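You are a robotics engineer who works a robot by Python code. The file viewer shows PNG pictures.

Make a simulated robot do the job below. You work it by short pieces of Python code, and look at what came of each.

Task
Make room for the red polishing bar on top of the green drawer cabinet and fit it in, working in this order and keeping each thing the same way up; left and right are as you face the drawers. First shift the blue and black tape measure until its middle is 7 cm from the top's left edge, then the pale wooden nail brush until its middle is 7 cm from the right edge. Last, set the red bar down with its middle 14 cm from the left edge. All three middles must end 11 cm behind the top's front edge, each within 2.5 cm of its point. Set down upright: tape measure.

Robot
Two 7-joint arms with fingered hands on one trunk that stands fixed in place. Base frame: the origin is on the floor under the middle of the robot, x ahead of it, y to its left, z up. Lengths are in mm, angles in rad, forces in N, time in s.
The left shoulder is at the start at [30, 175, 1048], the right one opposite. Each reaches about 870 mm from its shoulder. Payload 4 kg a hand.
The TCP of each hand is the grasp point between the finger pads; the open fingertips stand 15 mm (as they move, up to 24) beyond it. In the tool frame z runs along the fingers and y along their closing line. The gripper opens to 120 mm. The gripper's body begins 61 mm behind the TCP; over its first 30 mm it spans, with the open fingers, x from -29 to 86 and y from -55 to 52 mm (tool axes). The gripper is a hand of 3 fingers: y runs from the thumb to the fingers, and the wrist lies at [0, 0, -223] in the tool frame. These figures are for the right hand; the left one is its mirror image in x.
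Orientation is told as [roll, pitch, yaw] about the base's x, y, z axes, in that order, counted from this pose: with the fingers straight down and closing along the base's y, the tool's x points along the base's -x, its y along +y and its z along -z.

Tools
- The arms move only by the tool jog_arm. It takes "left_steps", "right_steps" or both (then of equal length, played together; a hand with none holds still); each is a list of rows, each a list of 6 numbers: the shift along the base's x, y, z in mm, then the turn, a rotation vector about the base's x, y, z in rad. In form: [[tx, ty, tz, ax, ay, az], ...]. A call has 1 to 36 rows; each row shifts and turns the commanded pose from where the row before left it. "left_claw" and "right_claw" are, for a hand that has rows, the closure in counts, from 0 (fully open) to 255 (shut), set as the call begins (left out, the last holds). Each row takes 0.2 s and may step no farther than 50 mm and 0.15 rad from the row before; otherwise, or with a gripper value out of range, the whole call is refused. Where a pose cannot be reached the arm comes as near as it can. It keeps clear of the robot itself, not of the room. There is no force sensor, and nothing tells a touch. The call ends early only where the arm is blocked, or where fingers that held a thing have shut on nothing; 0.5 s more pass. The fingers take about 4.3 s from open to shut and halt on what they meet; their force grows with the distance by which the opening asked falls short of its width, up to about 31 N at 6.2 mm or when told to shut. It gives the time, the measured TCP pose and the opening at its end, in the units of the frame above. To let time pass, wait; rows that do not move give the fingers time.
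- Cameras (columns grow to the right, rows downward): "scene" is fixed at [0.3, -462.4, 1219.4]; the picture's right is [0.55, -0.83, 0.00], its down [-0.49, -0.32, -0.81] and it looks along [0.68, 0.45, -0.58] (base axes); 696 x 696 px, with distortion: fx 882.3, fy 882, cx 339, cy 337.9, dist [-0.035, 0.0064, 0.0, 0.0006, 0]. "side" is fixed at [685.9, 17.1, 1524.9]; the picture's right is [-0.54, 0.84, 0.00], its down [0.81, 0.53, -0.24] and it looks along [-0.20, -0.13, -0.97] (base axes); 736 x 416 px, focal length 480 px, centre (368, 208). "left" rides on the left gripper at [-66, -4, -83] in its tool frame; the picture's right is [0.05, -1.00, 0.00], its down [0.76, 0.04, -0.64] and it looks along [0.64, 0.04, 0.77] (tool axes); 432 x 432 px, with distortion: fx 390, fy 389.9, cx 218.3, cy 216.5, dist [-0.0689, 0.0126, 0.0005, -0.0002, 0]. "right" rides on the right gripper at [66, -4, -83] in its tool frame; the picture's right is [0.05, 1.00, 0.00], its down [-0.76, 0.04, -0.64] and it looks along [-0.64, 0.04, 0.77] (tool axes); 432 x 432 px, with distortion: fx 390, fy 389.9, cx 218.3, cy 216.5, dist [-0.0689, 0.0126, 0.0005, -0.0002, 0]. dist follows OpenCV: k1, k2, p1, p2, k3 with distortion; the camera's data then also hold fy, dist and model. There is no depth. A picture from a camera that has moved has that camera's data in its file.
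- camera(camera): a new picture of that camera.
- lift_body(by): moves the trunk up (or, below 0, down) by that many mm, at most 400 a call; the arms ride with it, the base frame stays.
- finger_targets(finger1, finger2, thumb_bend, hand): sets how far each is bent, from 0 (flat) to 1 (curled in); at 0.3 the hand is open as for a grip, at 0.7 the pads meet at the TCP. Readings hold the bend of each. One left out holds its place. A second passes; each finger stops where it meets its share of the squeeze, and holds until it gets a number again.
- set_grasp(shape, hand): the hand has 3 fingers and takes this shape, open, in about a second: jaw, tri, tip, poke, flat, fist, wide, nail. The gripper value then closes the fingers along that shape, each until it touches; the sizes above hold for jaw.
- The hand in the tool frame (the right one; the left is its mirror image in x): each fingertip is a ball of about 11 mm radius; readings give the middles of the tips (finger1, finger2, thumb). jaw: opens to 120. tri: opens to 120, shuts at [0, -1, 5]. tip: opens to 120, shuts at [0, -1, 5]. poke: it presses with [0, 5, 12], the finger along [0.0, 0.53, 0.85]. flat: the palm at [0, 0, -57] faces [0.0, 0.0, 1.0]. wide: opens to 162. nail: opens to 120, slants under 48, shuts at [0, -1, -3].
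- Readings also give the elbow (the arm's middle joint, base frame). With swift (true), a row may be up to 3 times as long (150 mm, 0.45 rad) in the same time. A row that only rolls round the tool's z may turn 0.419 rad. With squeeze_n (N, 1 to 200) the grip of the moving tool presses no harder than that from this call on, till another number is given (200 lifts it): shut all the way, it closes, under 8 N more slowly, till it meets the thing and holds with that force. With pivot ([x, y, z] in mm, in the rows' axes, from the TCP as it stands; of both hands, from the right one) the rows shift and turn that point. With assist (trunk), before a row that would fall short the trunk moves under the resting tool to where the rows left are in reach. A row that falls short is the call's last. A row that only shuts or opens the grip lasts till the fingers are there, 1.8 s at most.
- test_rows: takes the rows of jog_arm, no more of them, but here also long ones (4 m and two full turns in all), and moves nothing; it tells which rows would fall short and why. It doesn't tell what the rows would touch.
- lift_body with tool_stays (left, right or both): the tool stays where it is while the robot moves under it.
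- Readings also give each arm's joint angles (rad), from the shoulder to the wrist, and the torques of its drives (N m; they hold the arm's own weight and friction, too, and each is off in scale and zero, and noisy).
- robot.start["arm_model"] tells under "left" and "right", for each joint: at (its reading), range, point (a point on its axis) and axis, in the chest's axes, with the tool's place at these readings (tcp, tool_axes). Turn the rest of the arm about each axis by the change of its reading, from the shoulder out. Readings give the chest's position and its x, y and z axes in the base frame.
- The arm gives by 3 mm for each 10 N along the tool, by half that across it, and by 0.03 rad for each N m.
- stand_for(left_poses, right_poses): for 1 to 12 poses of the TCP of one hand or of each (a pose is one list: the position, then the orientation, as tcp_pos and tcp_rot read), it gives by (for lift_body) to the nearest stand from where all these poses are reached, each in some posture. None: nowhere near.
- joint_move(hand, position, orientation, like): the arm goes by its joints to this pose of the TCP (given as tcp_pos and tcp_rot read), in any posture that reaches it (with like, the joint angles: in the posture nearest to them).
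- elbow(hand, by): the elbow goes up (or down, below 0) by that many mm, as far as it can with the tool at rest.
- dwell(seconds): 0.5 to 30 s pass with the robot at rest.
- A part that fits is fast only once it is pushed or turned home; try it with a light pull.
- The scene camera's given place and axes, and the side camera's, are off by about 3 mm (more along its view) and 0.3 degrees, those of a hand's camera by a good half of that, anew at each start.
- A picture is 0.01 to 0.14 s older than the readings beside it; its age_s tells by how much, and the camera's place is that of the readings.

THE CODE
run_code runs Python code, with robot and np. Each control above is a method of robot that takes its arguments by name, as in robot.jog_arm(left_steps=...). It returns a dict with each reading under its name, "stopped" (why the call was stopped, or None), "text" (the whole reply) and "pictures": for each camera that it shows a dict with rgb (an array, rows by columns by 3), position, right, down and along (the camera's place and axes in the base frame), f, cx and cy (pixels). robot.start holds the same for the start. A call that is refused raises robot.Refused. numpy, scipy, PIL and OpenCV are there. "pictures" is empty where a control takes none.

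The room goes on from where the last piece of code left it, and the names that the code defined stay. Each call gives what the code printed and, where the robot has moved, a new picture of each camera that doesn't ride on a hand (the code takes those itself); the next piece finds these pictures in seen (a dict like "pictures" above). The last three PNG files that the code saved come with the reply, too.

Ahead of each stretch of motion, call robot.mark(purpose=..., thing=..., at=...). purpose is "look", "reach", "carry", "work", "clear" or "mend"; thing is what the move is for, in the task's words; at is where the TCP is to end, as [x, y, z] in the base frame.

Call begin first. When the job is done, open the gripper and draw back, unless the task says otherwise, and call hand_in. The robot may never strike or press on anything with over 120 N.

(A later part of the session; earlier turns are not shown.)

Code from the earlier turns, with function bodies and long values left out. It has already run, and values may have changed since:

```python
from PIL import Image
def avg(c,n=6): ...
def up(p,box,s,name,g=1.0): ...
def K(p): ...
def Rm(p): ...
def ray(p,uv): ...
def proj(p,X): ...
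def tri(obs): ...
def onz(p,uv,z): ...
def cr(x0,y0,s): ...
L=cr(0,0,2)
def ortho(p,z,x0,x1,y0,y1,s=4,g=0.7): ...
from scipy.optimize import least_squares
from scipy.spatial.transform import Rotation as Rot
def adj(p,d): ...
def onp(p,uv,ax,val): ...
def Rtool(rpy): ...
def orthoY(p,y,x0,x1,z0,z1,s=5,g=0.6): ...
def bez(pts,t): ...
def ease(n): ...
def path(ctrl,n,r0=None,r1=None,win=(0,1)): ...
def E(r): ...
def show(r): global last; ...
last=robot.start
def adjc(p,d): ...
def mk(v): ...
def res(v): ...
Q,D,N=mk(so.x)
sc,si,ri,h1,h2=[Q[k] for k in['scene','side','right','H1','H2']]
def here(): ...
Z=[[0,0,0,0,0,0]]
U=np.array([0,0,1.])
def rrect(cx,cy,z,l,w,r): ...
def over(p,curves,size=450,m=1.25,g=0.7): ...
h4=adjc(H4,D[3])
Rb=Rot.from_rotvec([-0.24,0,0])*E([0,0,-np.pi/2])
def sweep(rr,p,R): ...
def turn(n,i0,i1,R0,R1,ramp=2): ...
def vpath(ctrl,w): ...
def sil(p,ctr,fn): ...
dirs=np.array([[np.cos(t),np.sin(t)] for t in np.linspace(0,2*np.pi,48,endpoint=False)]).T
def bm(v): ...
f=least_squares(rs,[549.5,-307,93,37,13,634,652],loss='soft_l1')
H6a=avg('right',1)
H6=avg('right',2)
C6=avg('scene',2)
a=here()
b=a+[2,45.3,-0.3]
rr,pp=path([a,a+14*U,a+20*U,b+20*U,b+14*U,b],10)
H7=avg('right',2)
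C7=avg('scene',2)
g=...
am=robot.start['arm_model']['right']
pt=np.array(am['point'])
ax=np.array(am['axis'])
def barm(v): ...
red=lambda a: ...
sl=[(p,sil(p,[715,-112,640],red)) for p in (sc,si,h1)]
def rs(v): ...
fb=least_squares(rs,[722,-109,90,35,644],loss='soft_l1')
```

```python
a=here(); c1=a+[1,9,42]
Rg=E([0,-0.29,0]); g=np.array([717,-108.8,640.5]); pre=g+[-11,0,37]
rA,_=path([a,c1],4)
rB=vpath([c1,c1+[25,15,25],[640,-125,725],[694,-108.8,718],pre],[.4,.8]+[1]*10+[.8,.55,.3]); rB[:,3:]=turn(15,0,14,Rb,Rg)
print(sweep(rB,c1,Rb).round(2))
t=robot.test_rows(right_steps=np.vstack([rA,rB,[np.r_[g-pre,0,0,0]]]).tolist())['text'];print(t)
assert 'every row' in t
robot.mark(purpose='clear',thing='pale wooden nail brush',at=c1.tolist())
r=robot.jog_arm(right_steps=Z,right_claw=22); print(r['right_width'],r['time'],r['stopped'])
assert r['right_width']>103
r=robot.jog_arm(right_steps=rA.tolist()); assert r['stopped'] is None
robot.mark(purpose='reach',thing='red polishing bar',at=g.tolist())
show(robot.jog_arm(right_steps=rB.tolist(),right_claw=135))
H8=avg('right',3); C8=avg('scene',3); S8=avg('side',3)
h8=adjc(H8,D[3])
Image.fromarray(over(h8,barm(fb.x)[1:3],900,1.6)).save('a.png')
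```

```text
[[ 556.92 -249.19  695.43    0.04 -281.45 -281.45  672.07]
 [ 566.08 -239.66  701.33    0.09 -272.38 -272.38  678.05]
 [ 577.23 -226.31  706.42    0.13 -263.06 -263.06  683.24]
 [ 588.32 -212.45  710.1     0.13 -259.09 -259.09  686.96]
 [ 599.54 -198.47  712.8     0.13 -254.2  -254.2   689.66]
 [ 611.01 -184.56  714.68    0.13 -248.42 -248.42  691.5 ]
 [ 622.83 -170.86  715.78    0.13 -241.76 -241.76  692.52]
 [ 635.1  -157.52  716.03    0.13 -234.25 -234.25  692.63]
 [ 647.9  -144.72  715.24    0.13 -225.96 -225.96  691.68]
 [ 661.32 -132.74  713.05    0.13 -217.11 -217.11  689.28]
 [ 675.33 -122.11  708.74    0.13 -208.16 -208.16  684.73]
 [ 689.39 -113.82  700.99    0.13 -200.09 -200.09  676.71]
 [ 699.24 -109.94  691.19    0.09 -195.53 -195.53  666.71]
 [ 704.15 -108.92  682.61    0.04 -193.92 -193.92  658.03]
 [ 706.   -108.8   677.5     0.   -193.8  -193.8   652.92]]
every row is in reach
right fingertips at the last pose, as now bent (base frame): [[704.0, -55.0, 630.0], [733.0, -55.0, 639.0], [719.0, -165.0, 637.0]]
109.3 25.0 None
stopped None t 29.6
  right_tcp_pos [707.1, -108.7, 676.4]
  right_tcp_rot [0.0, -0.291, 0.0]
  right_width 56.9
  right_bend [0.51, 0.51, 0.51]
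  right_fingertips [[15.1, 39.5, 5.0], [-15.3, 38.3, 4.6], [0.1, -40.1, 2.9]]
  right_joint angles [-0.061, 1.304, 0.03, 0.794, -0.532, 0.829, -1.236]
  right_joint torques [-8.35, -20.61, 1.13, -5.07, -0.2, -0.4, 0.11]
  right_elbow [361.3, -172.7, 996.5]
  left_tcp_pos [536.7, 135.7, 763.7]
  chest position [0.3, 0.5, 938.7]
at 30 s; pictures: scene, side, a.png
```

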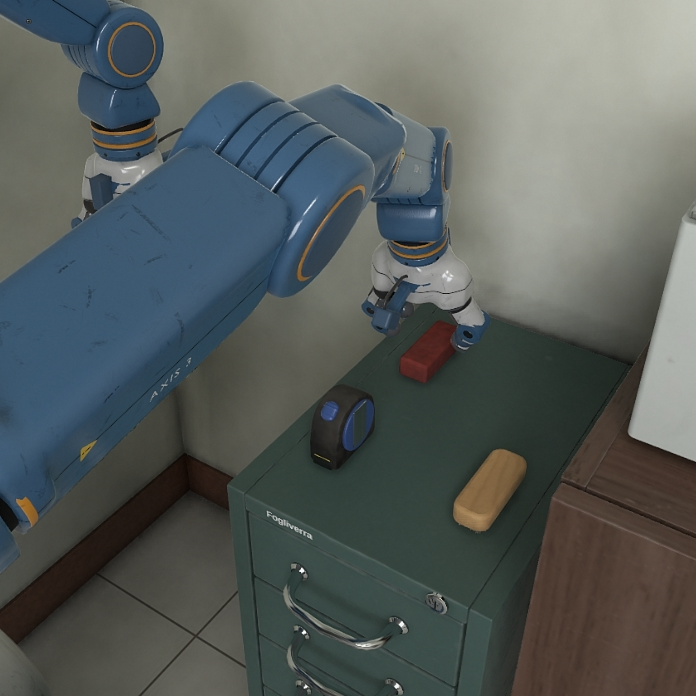

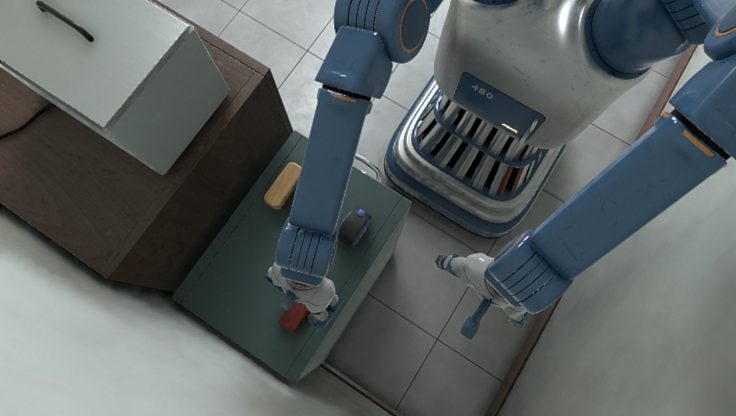

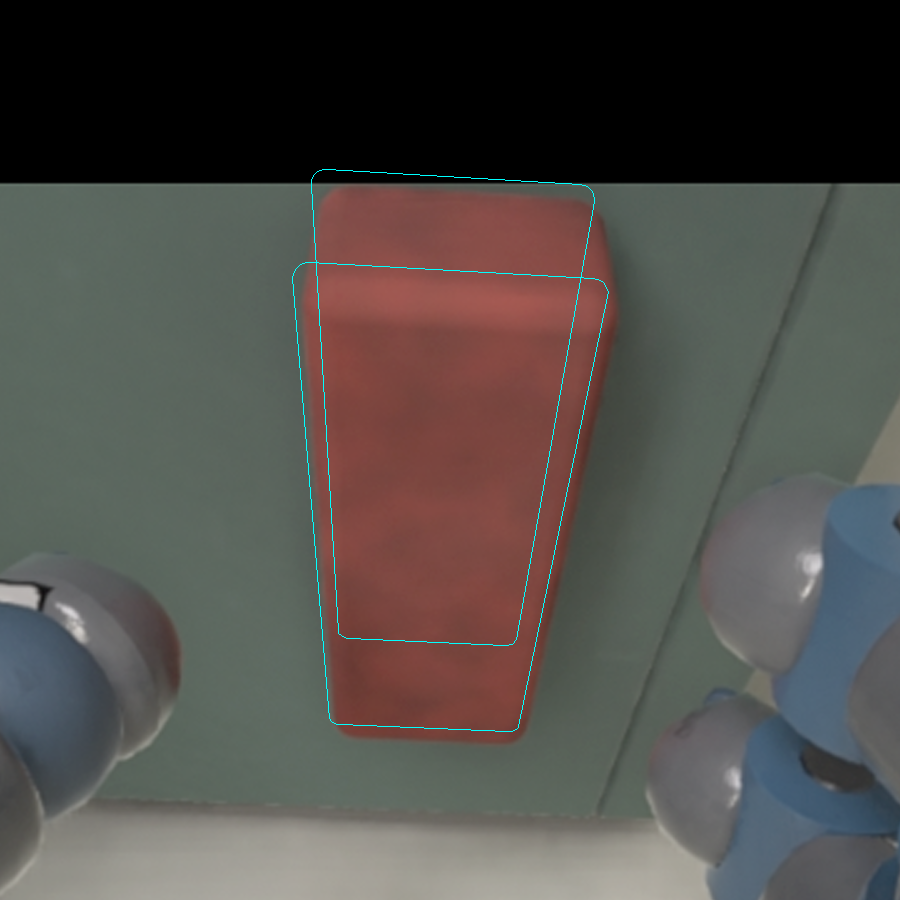

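```python
rr,_=path([here(),here()+[10.5,1.0,-35]],5)
show(robot.jog_arm(right_steps=rr.tolist()))
assert last['stopped'] is None
H9a=avg('right',1)
show(robot.jog_arm(right_steps=Z,right_claw=255,squeeze_n=12))
H9=avg('right',2); C9=avg('scene',2); r9=last
Image.fromarray(np.hstack([H9a['rgb'],H9['rgb']])).resize((1296,648)).save('r.png')
up(C9,(340,250,520,410),5,'a.png',0.7)
```

```text
stopped None t 31.1
  right_tcp_pos [716.5, -107.7, 641.6]
  right_tcp_rot [0.002, -0.291, -0.002]
  right_width 56.5
  right_bend [0.51, 0.51, 0.51]
  right_fingertips [[15.1, 39.5, 5.0], [-15.3, 38.3, 4.6], [0.1, -40.1, 2.9]]
  right_joint angles [-0.044, 1.436, 0.042, 0.62, -0.524, 0.859, -1.278]
  right_joint torques [-7.37, -19.97, 1.12, -4.72, -0.15, -0.29, 0.04]
  right_elbow [364.6, -166.5, 953.0]
  left_tcp_pos [536.6, 135.7, 763.8]
  chest position [0.2, 0.5, 938.7]
stopped None t 33.2
  right_tcp_pos [716.4, -107.3, 640.7]
  right_tcp_rot [0.002, -0.291, -0.002]
  right_width 30.5
  right_bend [0.59, 0.6, 0.6]
  right_fingertips [[15.4, 26.3, 4.6], [-15.5, 25.9, 5.9], [0.1, -25.5, 3.1]]
  right_joint angles [-0.042, 1.436, 0.042, 0.621, -0.524, 0.857, -1.278]
  right_joint torques [-8.01, -20.76, 1.02, -4.95, -0.27, -0.41, 0.1]
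  right_elbow [364.6, -166.5, 953.0]
  left_tcp_pos [536.6, 135.7, 763.8]
  chest position [0.3, 0.5, 938.7]
at 33 s; pictures: scene, side, r.png, a.png
```

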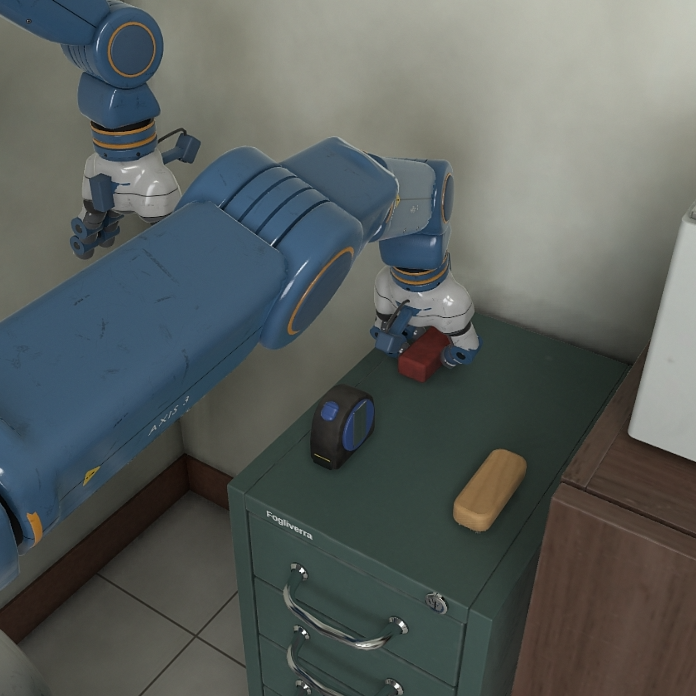

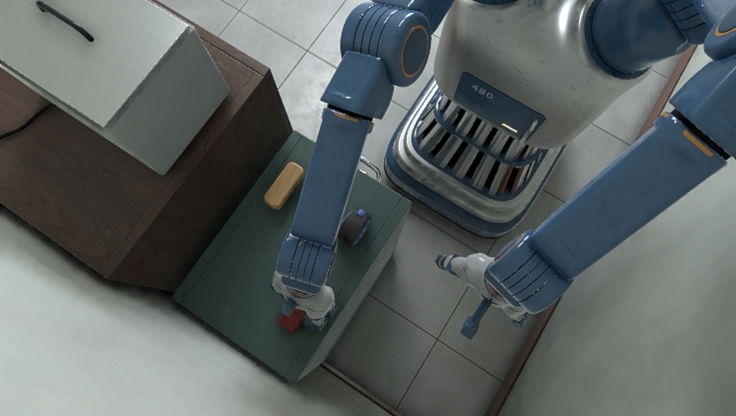

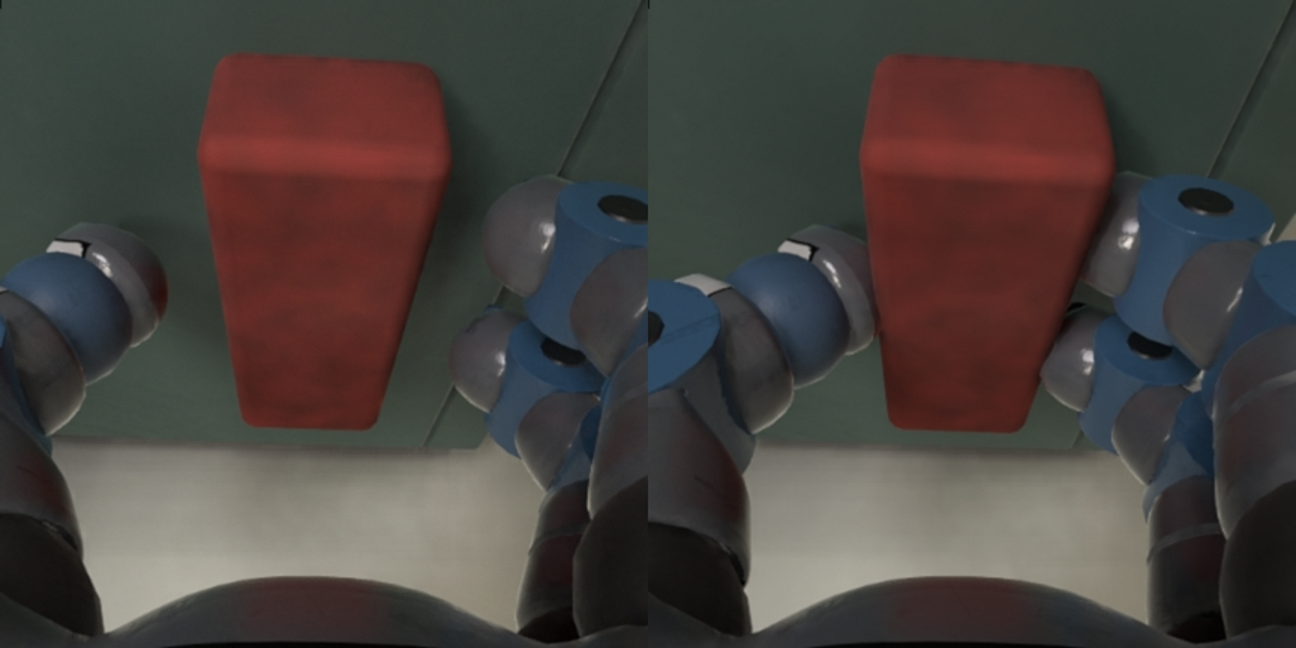

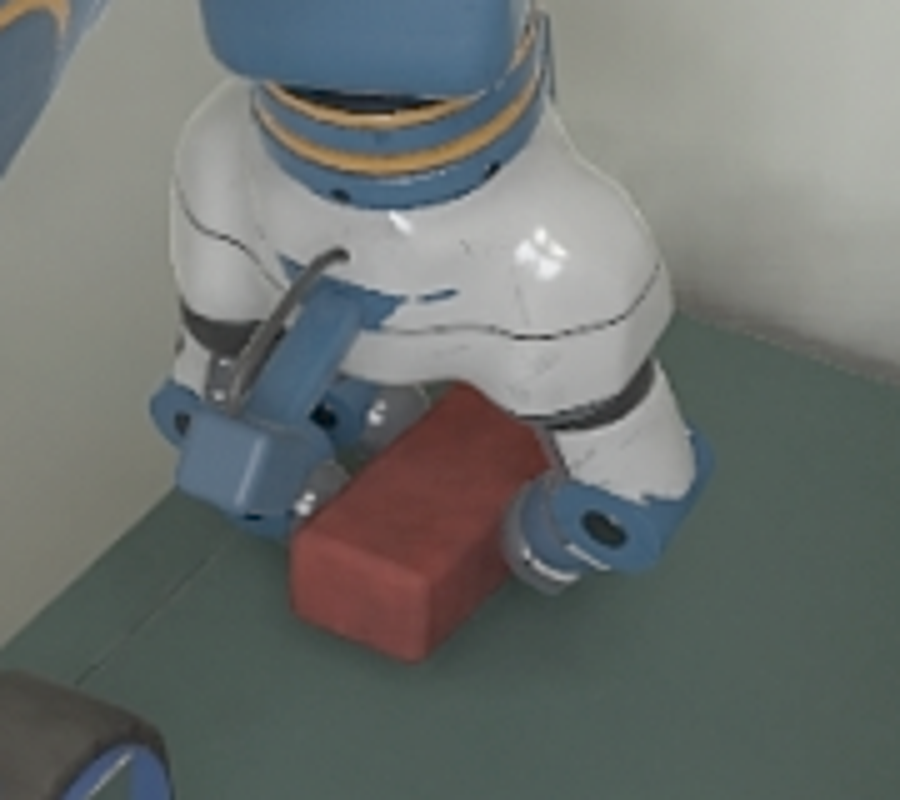

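```python
a=here(); fin=np.array([545,-184.7,641.2]); top=fin+[0,0,47]
robot.mark(purpose='carry',thing='red polishing bar',at=fin.tolist())
rr,pp=path([a,a+[-8,0,50],[675,-175,725],[600,-188,730],top+[0,0,40],top],14)
print(pp.round())
t=robot.test_rows(right_steps=np.vstack([rr,[[0,0,-47,0,0,0]]]).tolist())['text'];print(t);assert 'every row' in t
show(robot.jog_arm(right_steps=rr.tolist()))
H10=avg('right',3); C10=avg('scene',3); S10=avg('side',3); L10=avg('left',2)
up(H10,(0,0,432,432),2,'r.png',0.7)
up(C10,(290,300,550,550),4,'a.png',0.7)
up(S10,(245,140,395,270),7,'b.png',0.7)
```

```text
[[ 716. -107.  641.]
 [ 716. -107.  644.]
 [ 714. -109.  652.]
 [ 709. -114.  665.]
 [ 700. -123.  680.]
 [ 687. -136.  694.]
 [ 669. -149.  706.]
 [ 647. -162.  715.]
 [ 622. -173.  720.]
 [ 597. -180.  721.]
 [ 574. -183.  718.]
 [ 557. -185.  711.]
 [ 547. -185.  700.]
 [ 545. -185.  691.]
 [ 545. -185.  688.]]
every row is in reach
right fingertips at the last pose, as now bent (base frame): [[533.0, -158.0, 634.0], [563.0, -159.0, 642.0], [547.0, -211.0, 639.0]]
stopped None t 36.5
  right_tcp_pos [545.5, -185.3, 688.1]
  right_tcp_rot [0.0, -0.291, 0.0]
  right_width 30.4
  right_bend [0.59, 0.59, 0.6]
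  right_fingertips [[14.0, 27.3, 5.0], [-15.5, 25.9, 5.9], [0.1, -25.5, 3.1]]
  right_joint angles [-0.098, 0.791, -0.194, 1.81, -0.689, 0.304, -1.004]
  right_joint torques [-6.21, -15.71, 1.51, -4.19, -0.11, -0.29, 0.01]
  right_elbow [290.1, -228.9, 1143.0]
  left_tcp_pos [535.9, 137.0, 764.4]
  chest position [0.3, 0.5, 938.7]
at 36 s; pictures: scene, side, r.png, a.png, b.png
```

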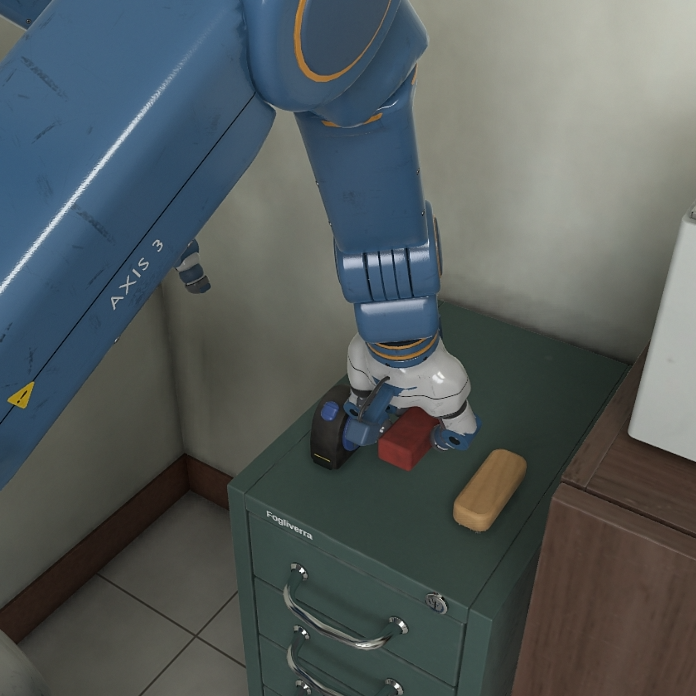

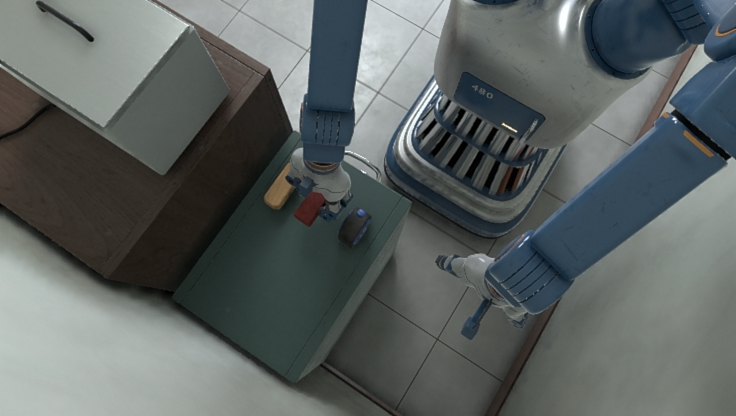

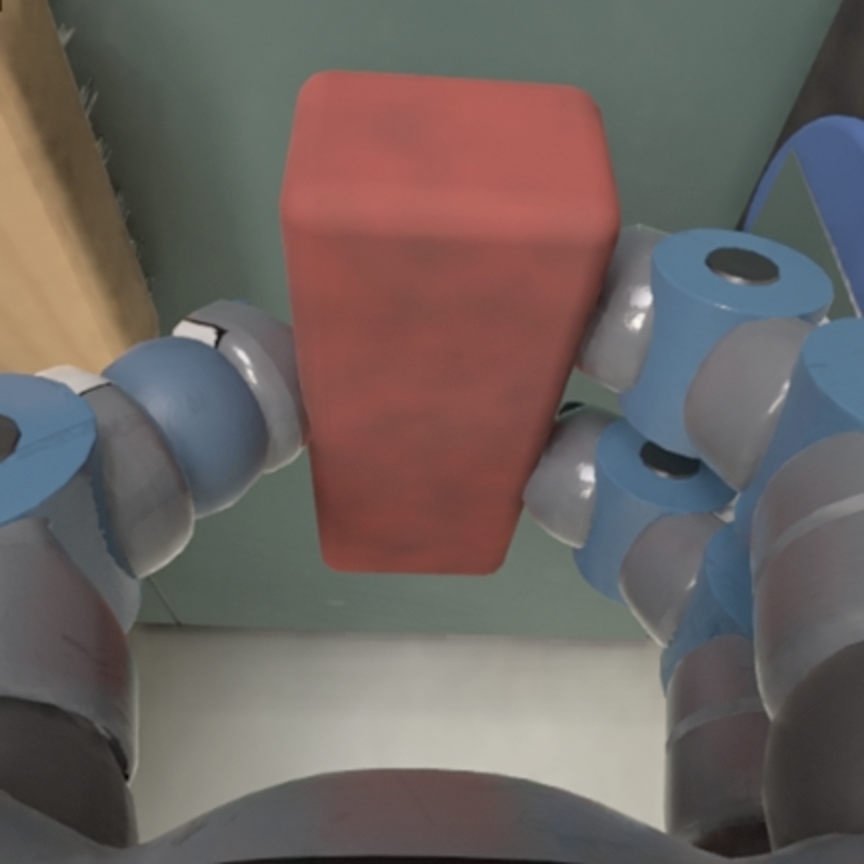

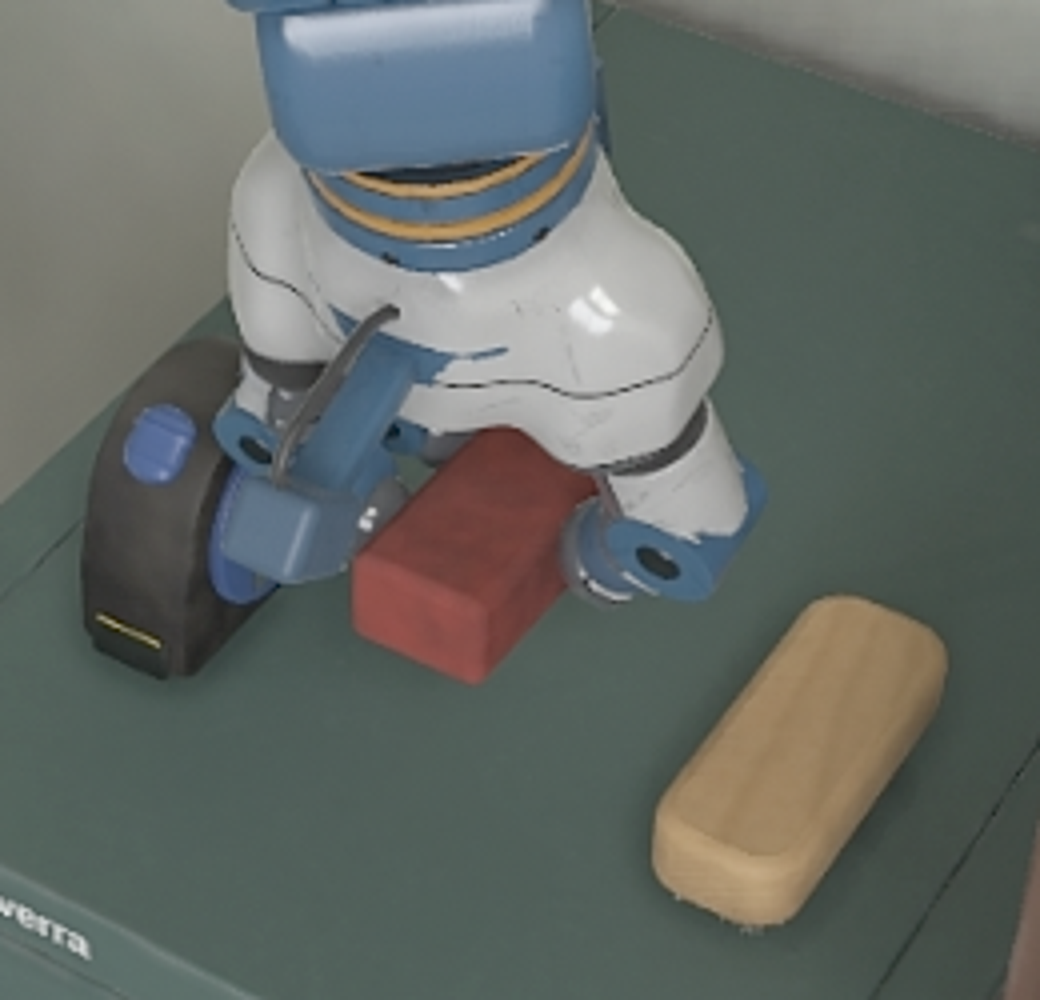

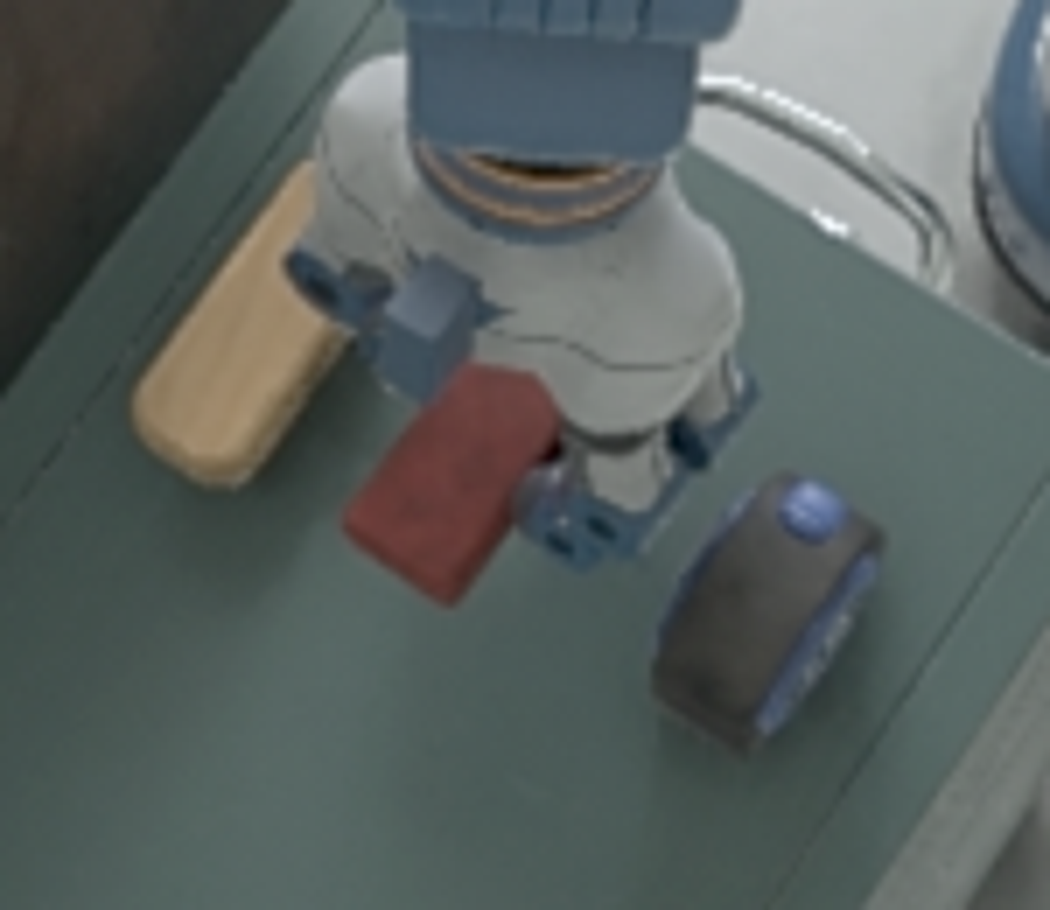

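```python
b7=cr(245,140,7)
print('finger outer',onz(si,b7(760,388),704),onz(si,b7(640,552),720))
print('tape inner',onz(si,b7(698,556),679),'button',onz(si,b7(810,507),683))
print('thumb outer',onz(si,b7(284,260),716))
h10=adjc(H10,D[3])
print('brush inner',onz(h10,L(95,140),636),onz(si,b7(300,395),636))
print('clip',onz(h10,L(793,150),630),onz(h10,L(790,110),621))
```

```text
finger outer [ 508.8 -129.9  704. ] [ 563.2 -128.8  720. ]
tape inner [ 549.7 -123.1  679. ] button [ 523.9 -105.4  683. ]
thumb outer [ 548.6 -246.9  716. ]
brush inner [ 542.7 -244.1  636. ] [ 564.4 -246.9  636. ]
clip [ 541.3 -121.   630. ] [ 539.1 -120.2  621. ]
at 36 s; pictures: none, as the robot has not moved
```

```python
a=here()
rr,pp=path([a,a+[0,2,-15],a+[0,2,-30],a+[0,2,-47.3]],8)
show(robot.jog_arm(right_steps=rr.tolist()))
H11=avg('right',3); C11=avg('scene',3); S11=avg('side',3)
up(H11,(0,0,432,432),2,'r.png',0.7)
up(C11,(290,300,550,550),4,'a.png',0.7)
up(S11,(245,140,395,270),7,'b.png',0.7)
```

```text
stopped None t 38.4
  right_tcp_pos [545.6, -182.5, 641.6]
  right_tcp_rot [0.0, -0.291, 0.0]
  right_width 29.8
  right_bend [0.6, 0.6, 0.6]
  right_fingertips [[15.5, 27.4, 4.4], [-15.6, 25.9, 4.6], [0.1, -25.5, 3.1]]
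  right_joint angles [-0.112, 0.911, -0.251, 1.78, -0.71, 0.204, -0.956]
  right_joint torques [-6.82, -16.42, 1.07, -3.46, -0.09, -0.29, 0.04]
  right_elbow [315.1, -214.4, 1114.2]
  left_tcp_pos [536.0, 137.0, 764.4]
  chest position [0.4, 0.4, 938.7]
at 38 s; pictures: scene, side, r.png, a.png, b.png
```

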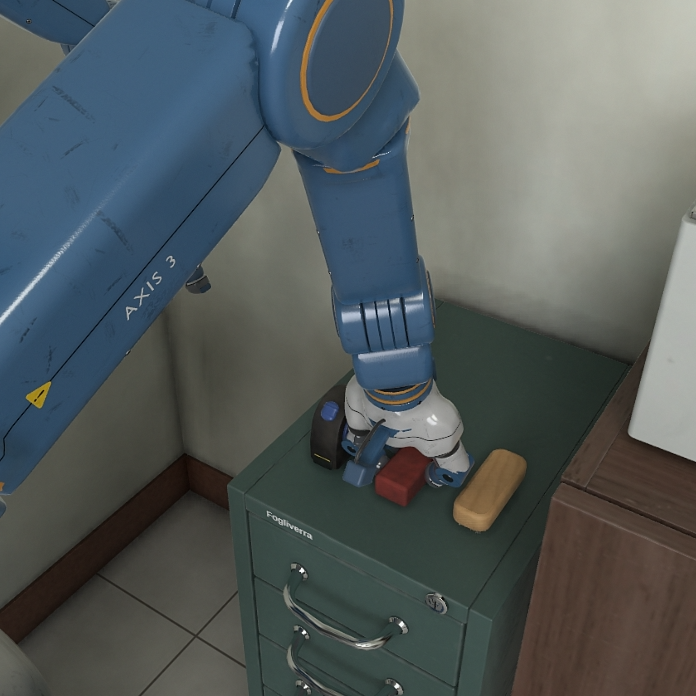

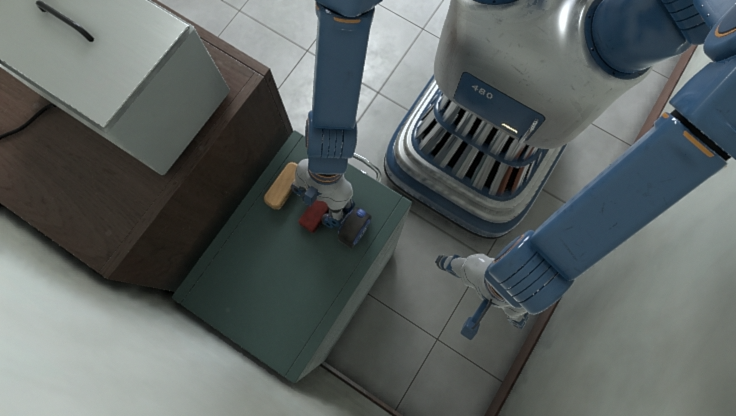

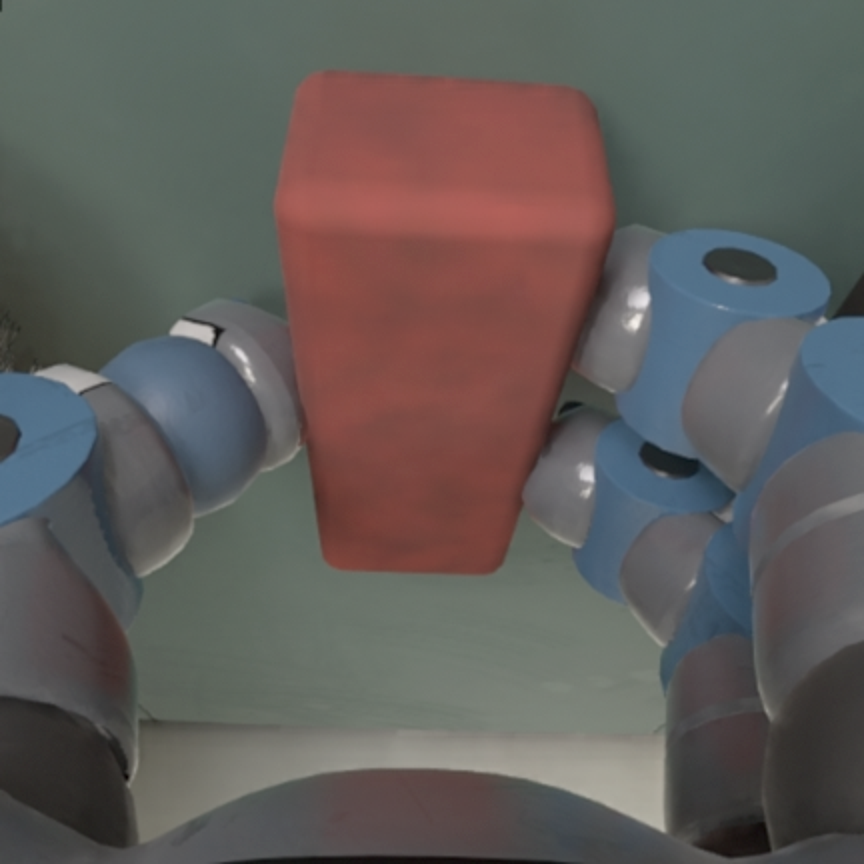

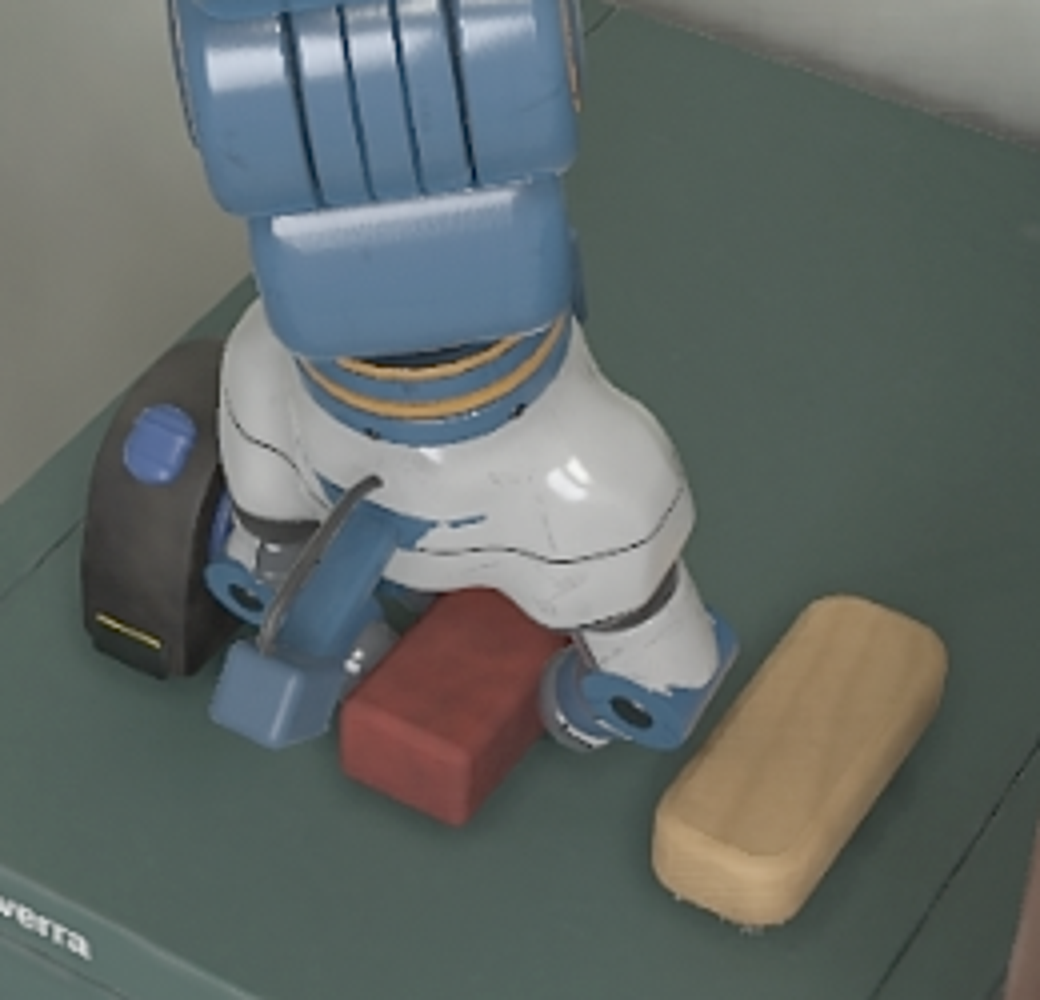

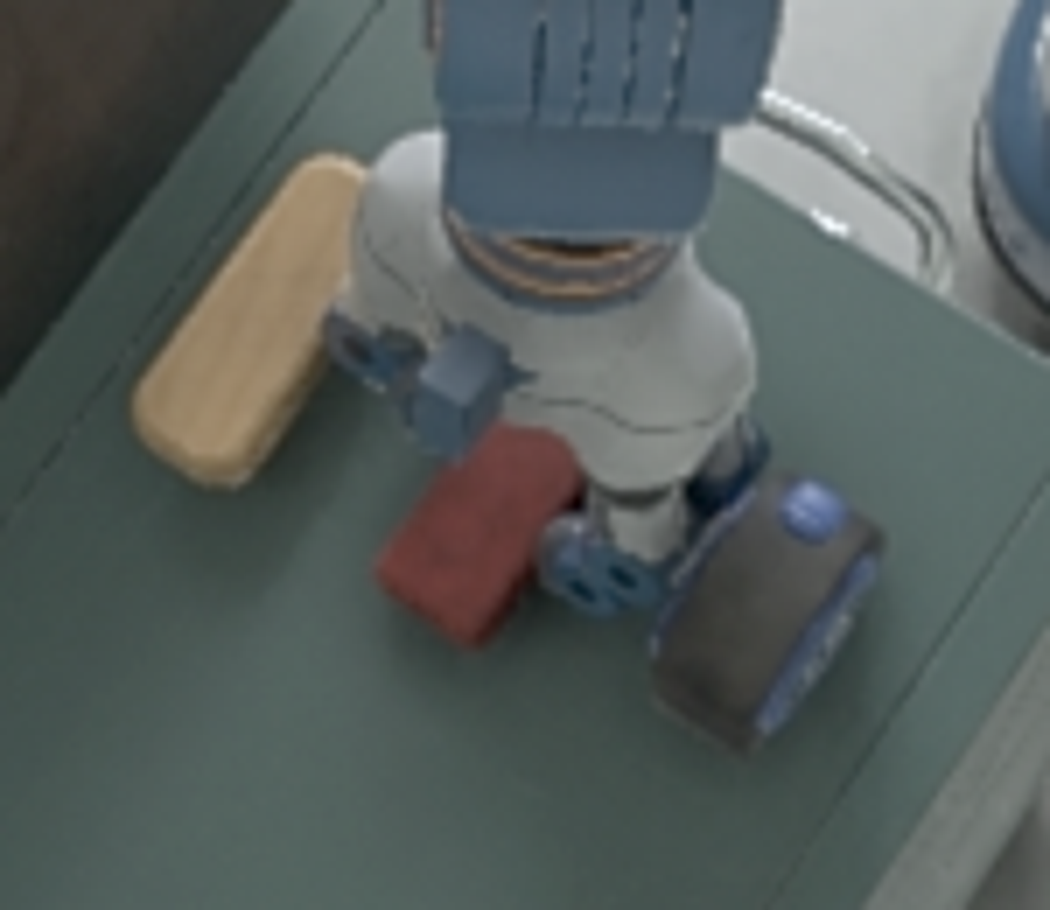

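```python
a=here(); c=a+[0,0,160]
rr,_=path([a,c],10)
t=robot.test_rows(right_steps=rr.tolist())['text'];assert 'every row' in t
robot.mark(purpose='clear',thing='red polishing bar',at=c.tolist())
show(robot.jog_arm(right_steps=Z,right_claw=173))
H12=avg('right',1)
assert last['right_width']>36
show(robot.jog_arm(right_steps=rr.tolist()))
C13=avg('scene',3); S13=avg('side',3)
up(H12,(0,0,432,432),2,'r.png',0.7)
up(C13,(220,300,570,630),3,'a.png',0.7)
up(S13,(245,120,425,270),6,'b.png',0.7)
```

```text
stopped None t 39.6
  right_tcp_pos [546.1, -181.7, 643.2]
  right_tcp_rot [0.001, -0.294, -0.002]
  right_width 37.3
  right_bend [0.57, 0.57, 0.58]
  right_fingertips [[15.4, 30.2, 4.2], [-15.8, 30.0, 4.6], [-0.1, -31.1, 3.9]]
  right_joint angles [-0.112, 0.909, -0.251, 1.782, -0.71, 0.204, -0.956]
  right_joint torques [-6.61, -15.67, 0.58, -3.12, -0.13, -0.23, 0.08]
  right_elbow [315.1, -214.4, 1114.2]
  left_tcp_pos [535.9, 137.0, 764.4]
  chest position [0.2, 0.5, 938.7]
stopped None t 42.1
  right_tcp_pos [546.2, -182.1, 801.8]
  right_tcp_rot [0.001, -0.294, 0.0]
  right_width 37.8
  right_bend [0.57, 0.57, 0.58]
  right_fingertips [[15.4, 30.2, 4.2], [-15.1, 29.8, 5.0], [-0.1, -31.1, 3.9]]
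  right_joint angles [-0.084, 0.56, -0.056, 1.787, -0.6, 0.585, -1.112]
  right_joint torques [-5.33, -13.28, 2.11, -4.52, -0.09, -0.18, 0.0]
  right_elbow [236.1, -253.4, 1192.9]
  left_tcp_pos [535.9, 137.0, 764.5]
  chest position [0.2, 0.5, 938.7]
at 42 s; pictures: scene, side, r.png, a.png, b.png
```

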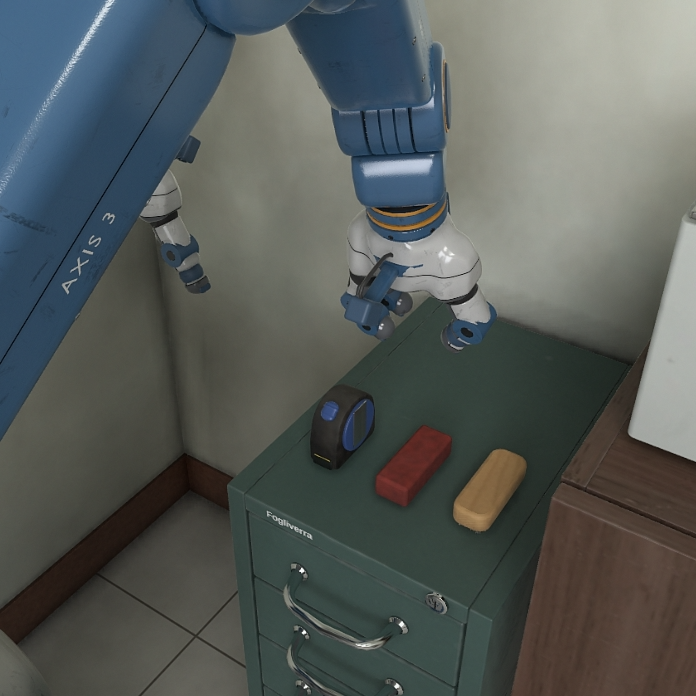

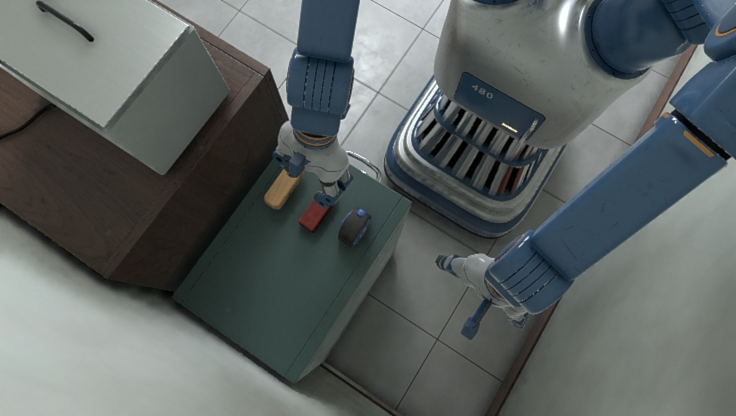

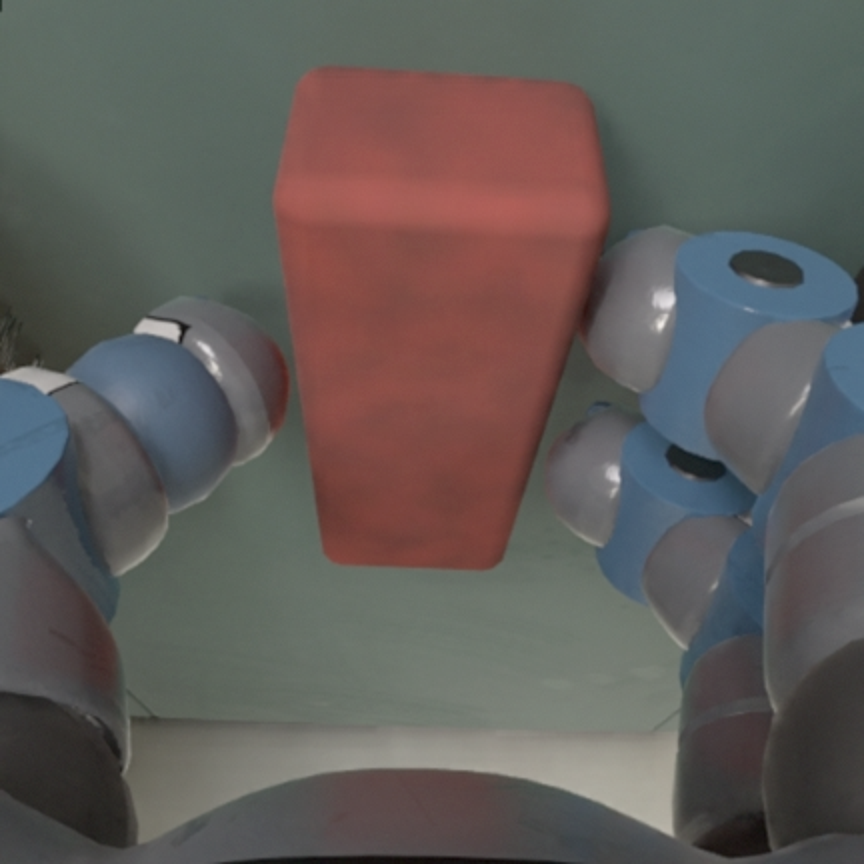

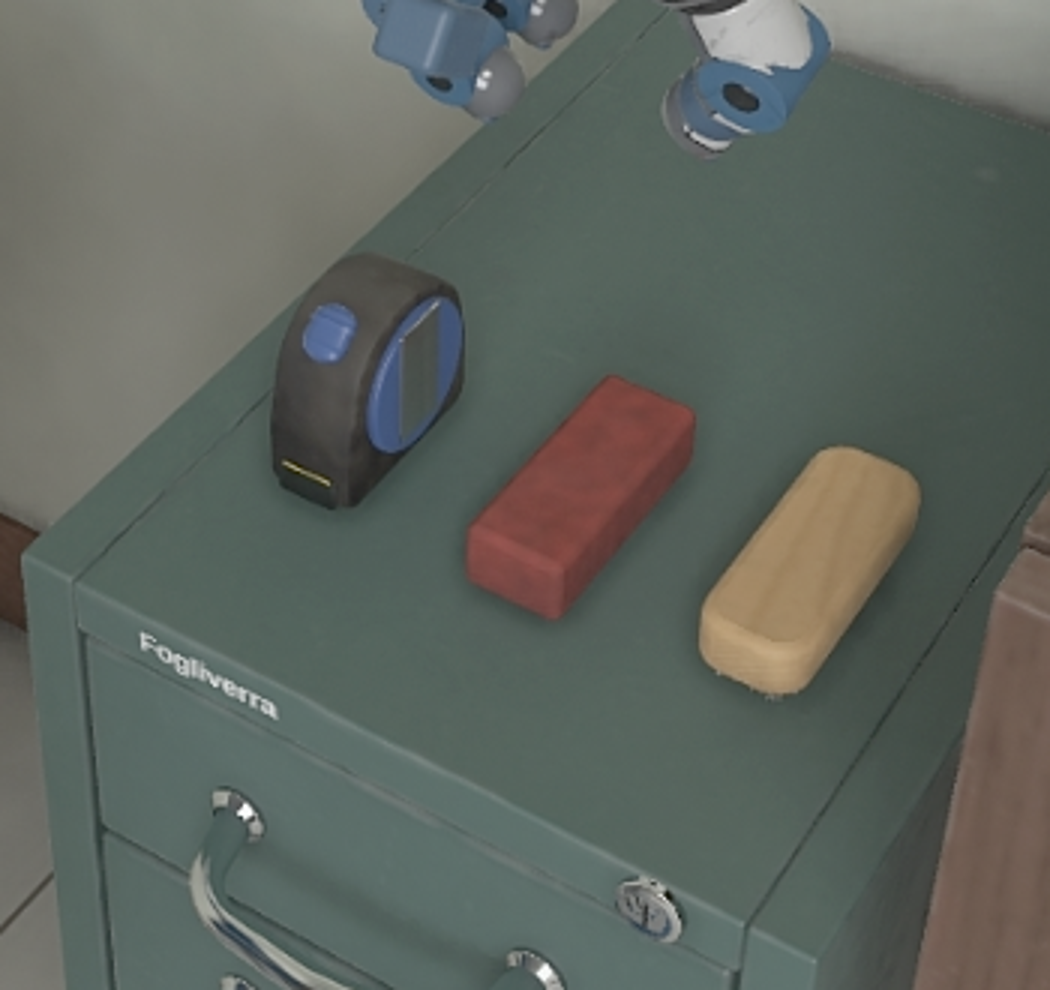

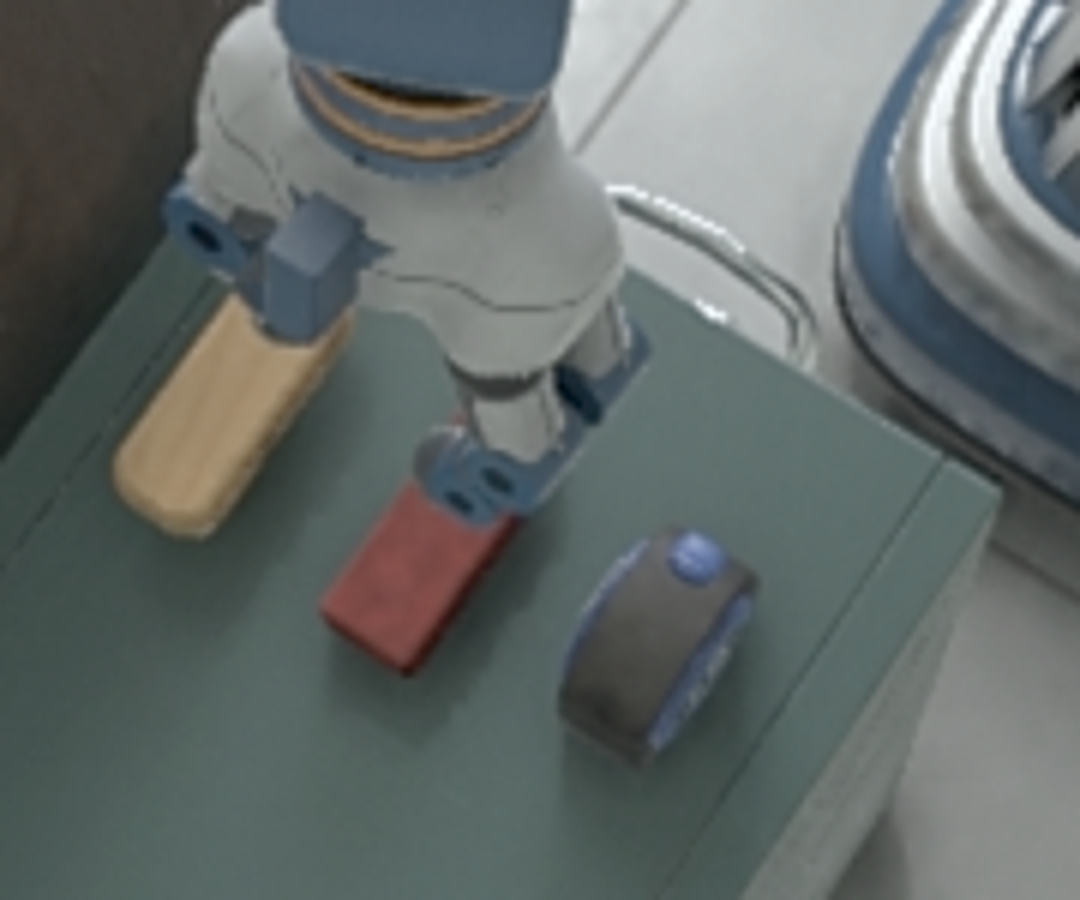

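```python
s13=adjc(C13,D[0]); A4=cr(220,300,3)
def fit2(model,rest,ctr,fn):
    s_=sil(s13,ctr,fn)
    return least_squares(lambda v:(proj(s13,np.vstack(model(np.r_[v,rest])))@dirs).max(0)-(s_@dirs).max(0),ctr[:2]).x
bar=fit2(barm,fb.x[2:],[551,-183,640],red); br=fit2(bm,f.x[2:],[551,-263,650],lambda a:a[...,0]>a[...,1]+4)
q=[onz(s13,A4(*u),620) for u in [(350,506),(273,478),(462,393)]]
tape=(q[1]+q[2])[:2]/2
FL=onz(s13,A4(22,555),619.5);FR=onz(s13,A4(817,961),619.5);fx=(FL[0]+FR[0])/2
m={'tape':(FL[1]-tape[1],tape[0]-fx,70),'brush':(br[1]-FR[1],br[0]-fx,70),'bar':(FL[1]-bar[1],bar[0]-fx,140)}
for k,v in m.items():print(k,np.round(v[:2],1),'off by',round(float(np.hypot(v[0]-v[2],v[1]-110)),1))
assert all(np.hypot(v[0]-v[2],v[1]-110)<17 for v in m.values())
a=here(); c=a+[-35,0,70]
robot.mark(purpose='clear',thing='red polishing bar',at=c.tolist())
rr,_=path([a,a+35*U,c],12)
show(robot.jog_arm(right_steps=rr.tolist(),right_claw=0))
```

```text
tape [ 60.9 107.5] off by 9.4
brush [ 58.  110.1] off by 12.0
bar [139.6 111.6] off by 1.7
stopped None t 44.6
  right_tcp_pos [510.2, -183.7, 873.5]
  right_tcp_rot [0.001, -0.294, -0.002]
  right_width 118.5
  right_bend [0.3, 0.3, 0.31]
  right_fingertips [[15.0, 70.5, 5.0], [-15.4, 69.9, 4.1], [0.2, -71.1, 2.8]]
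  right_joint angles [-0.115, 0.367, -0.016, 1.859, -0.559, 0.723, -1.133]
  right_joint torques [-4.97, -11.57, 2.28, -4.79, -0.14, -0.22, 0.05]
  right_elbow [182.3, -260.1, 1221.8]
  left_tcp_pos [535.8, 137.0, 764.6]
  chest position [0.1, 0.5, 938.7]
at 45 s; pictures: scene, side
```

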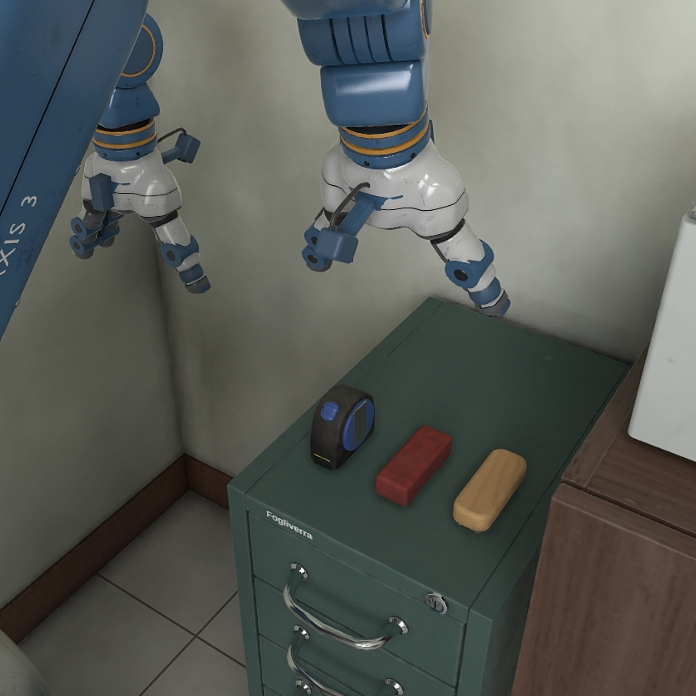

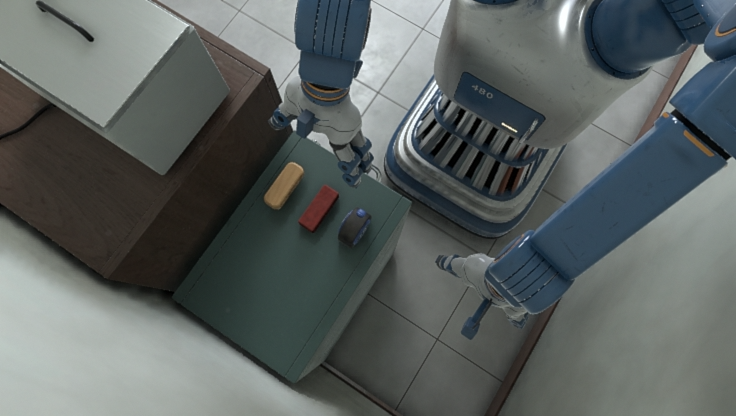

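Request:
hand_in()

```text
Handed in.
```

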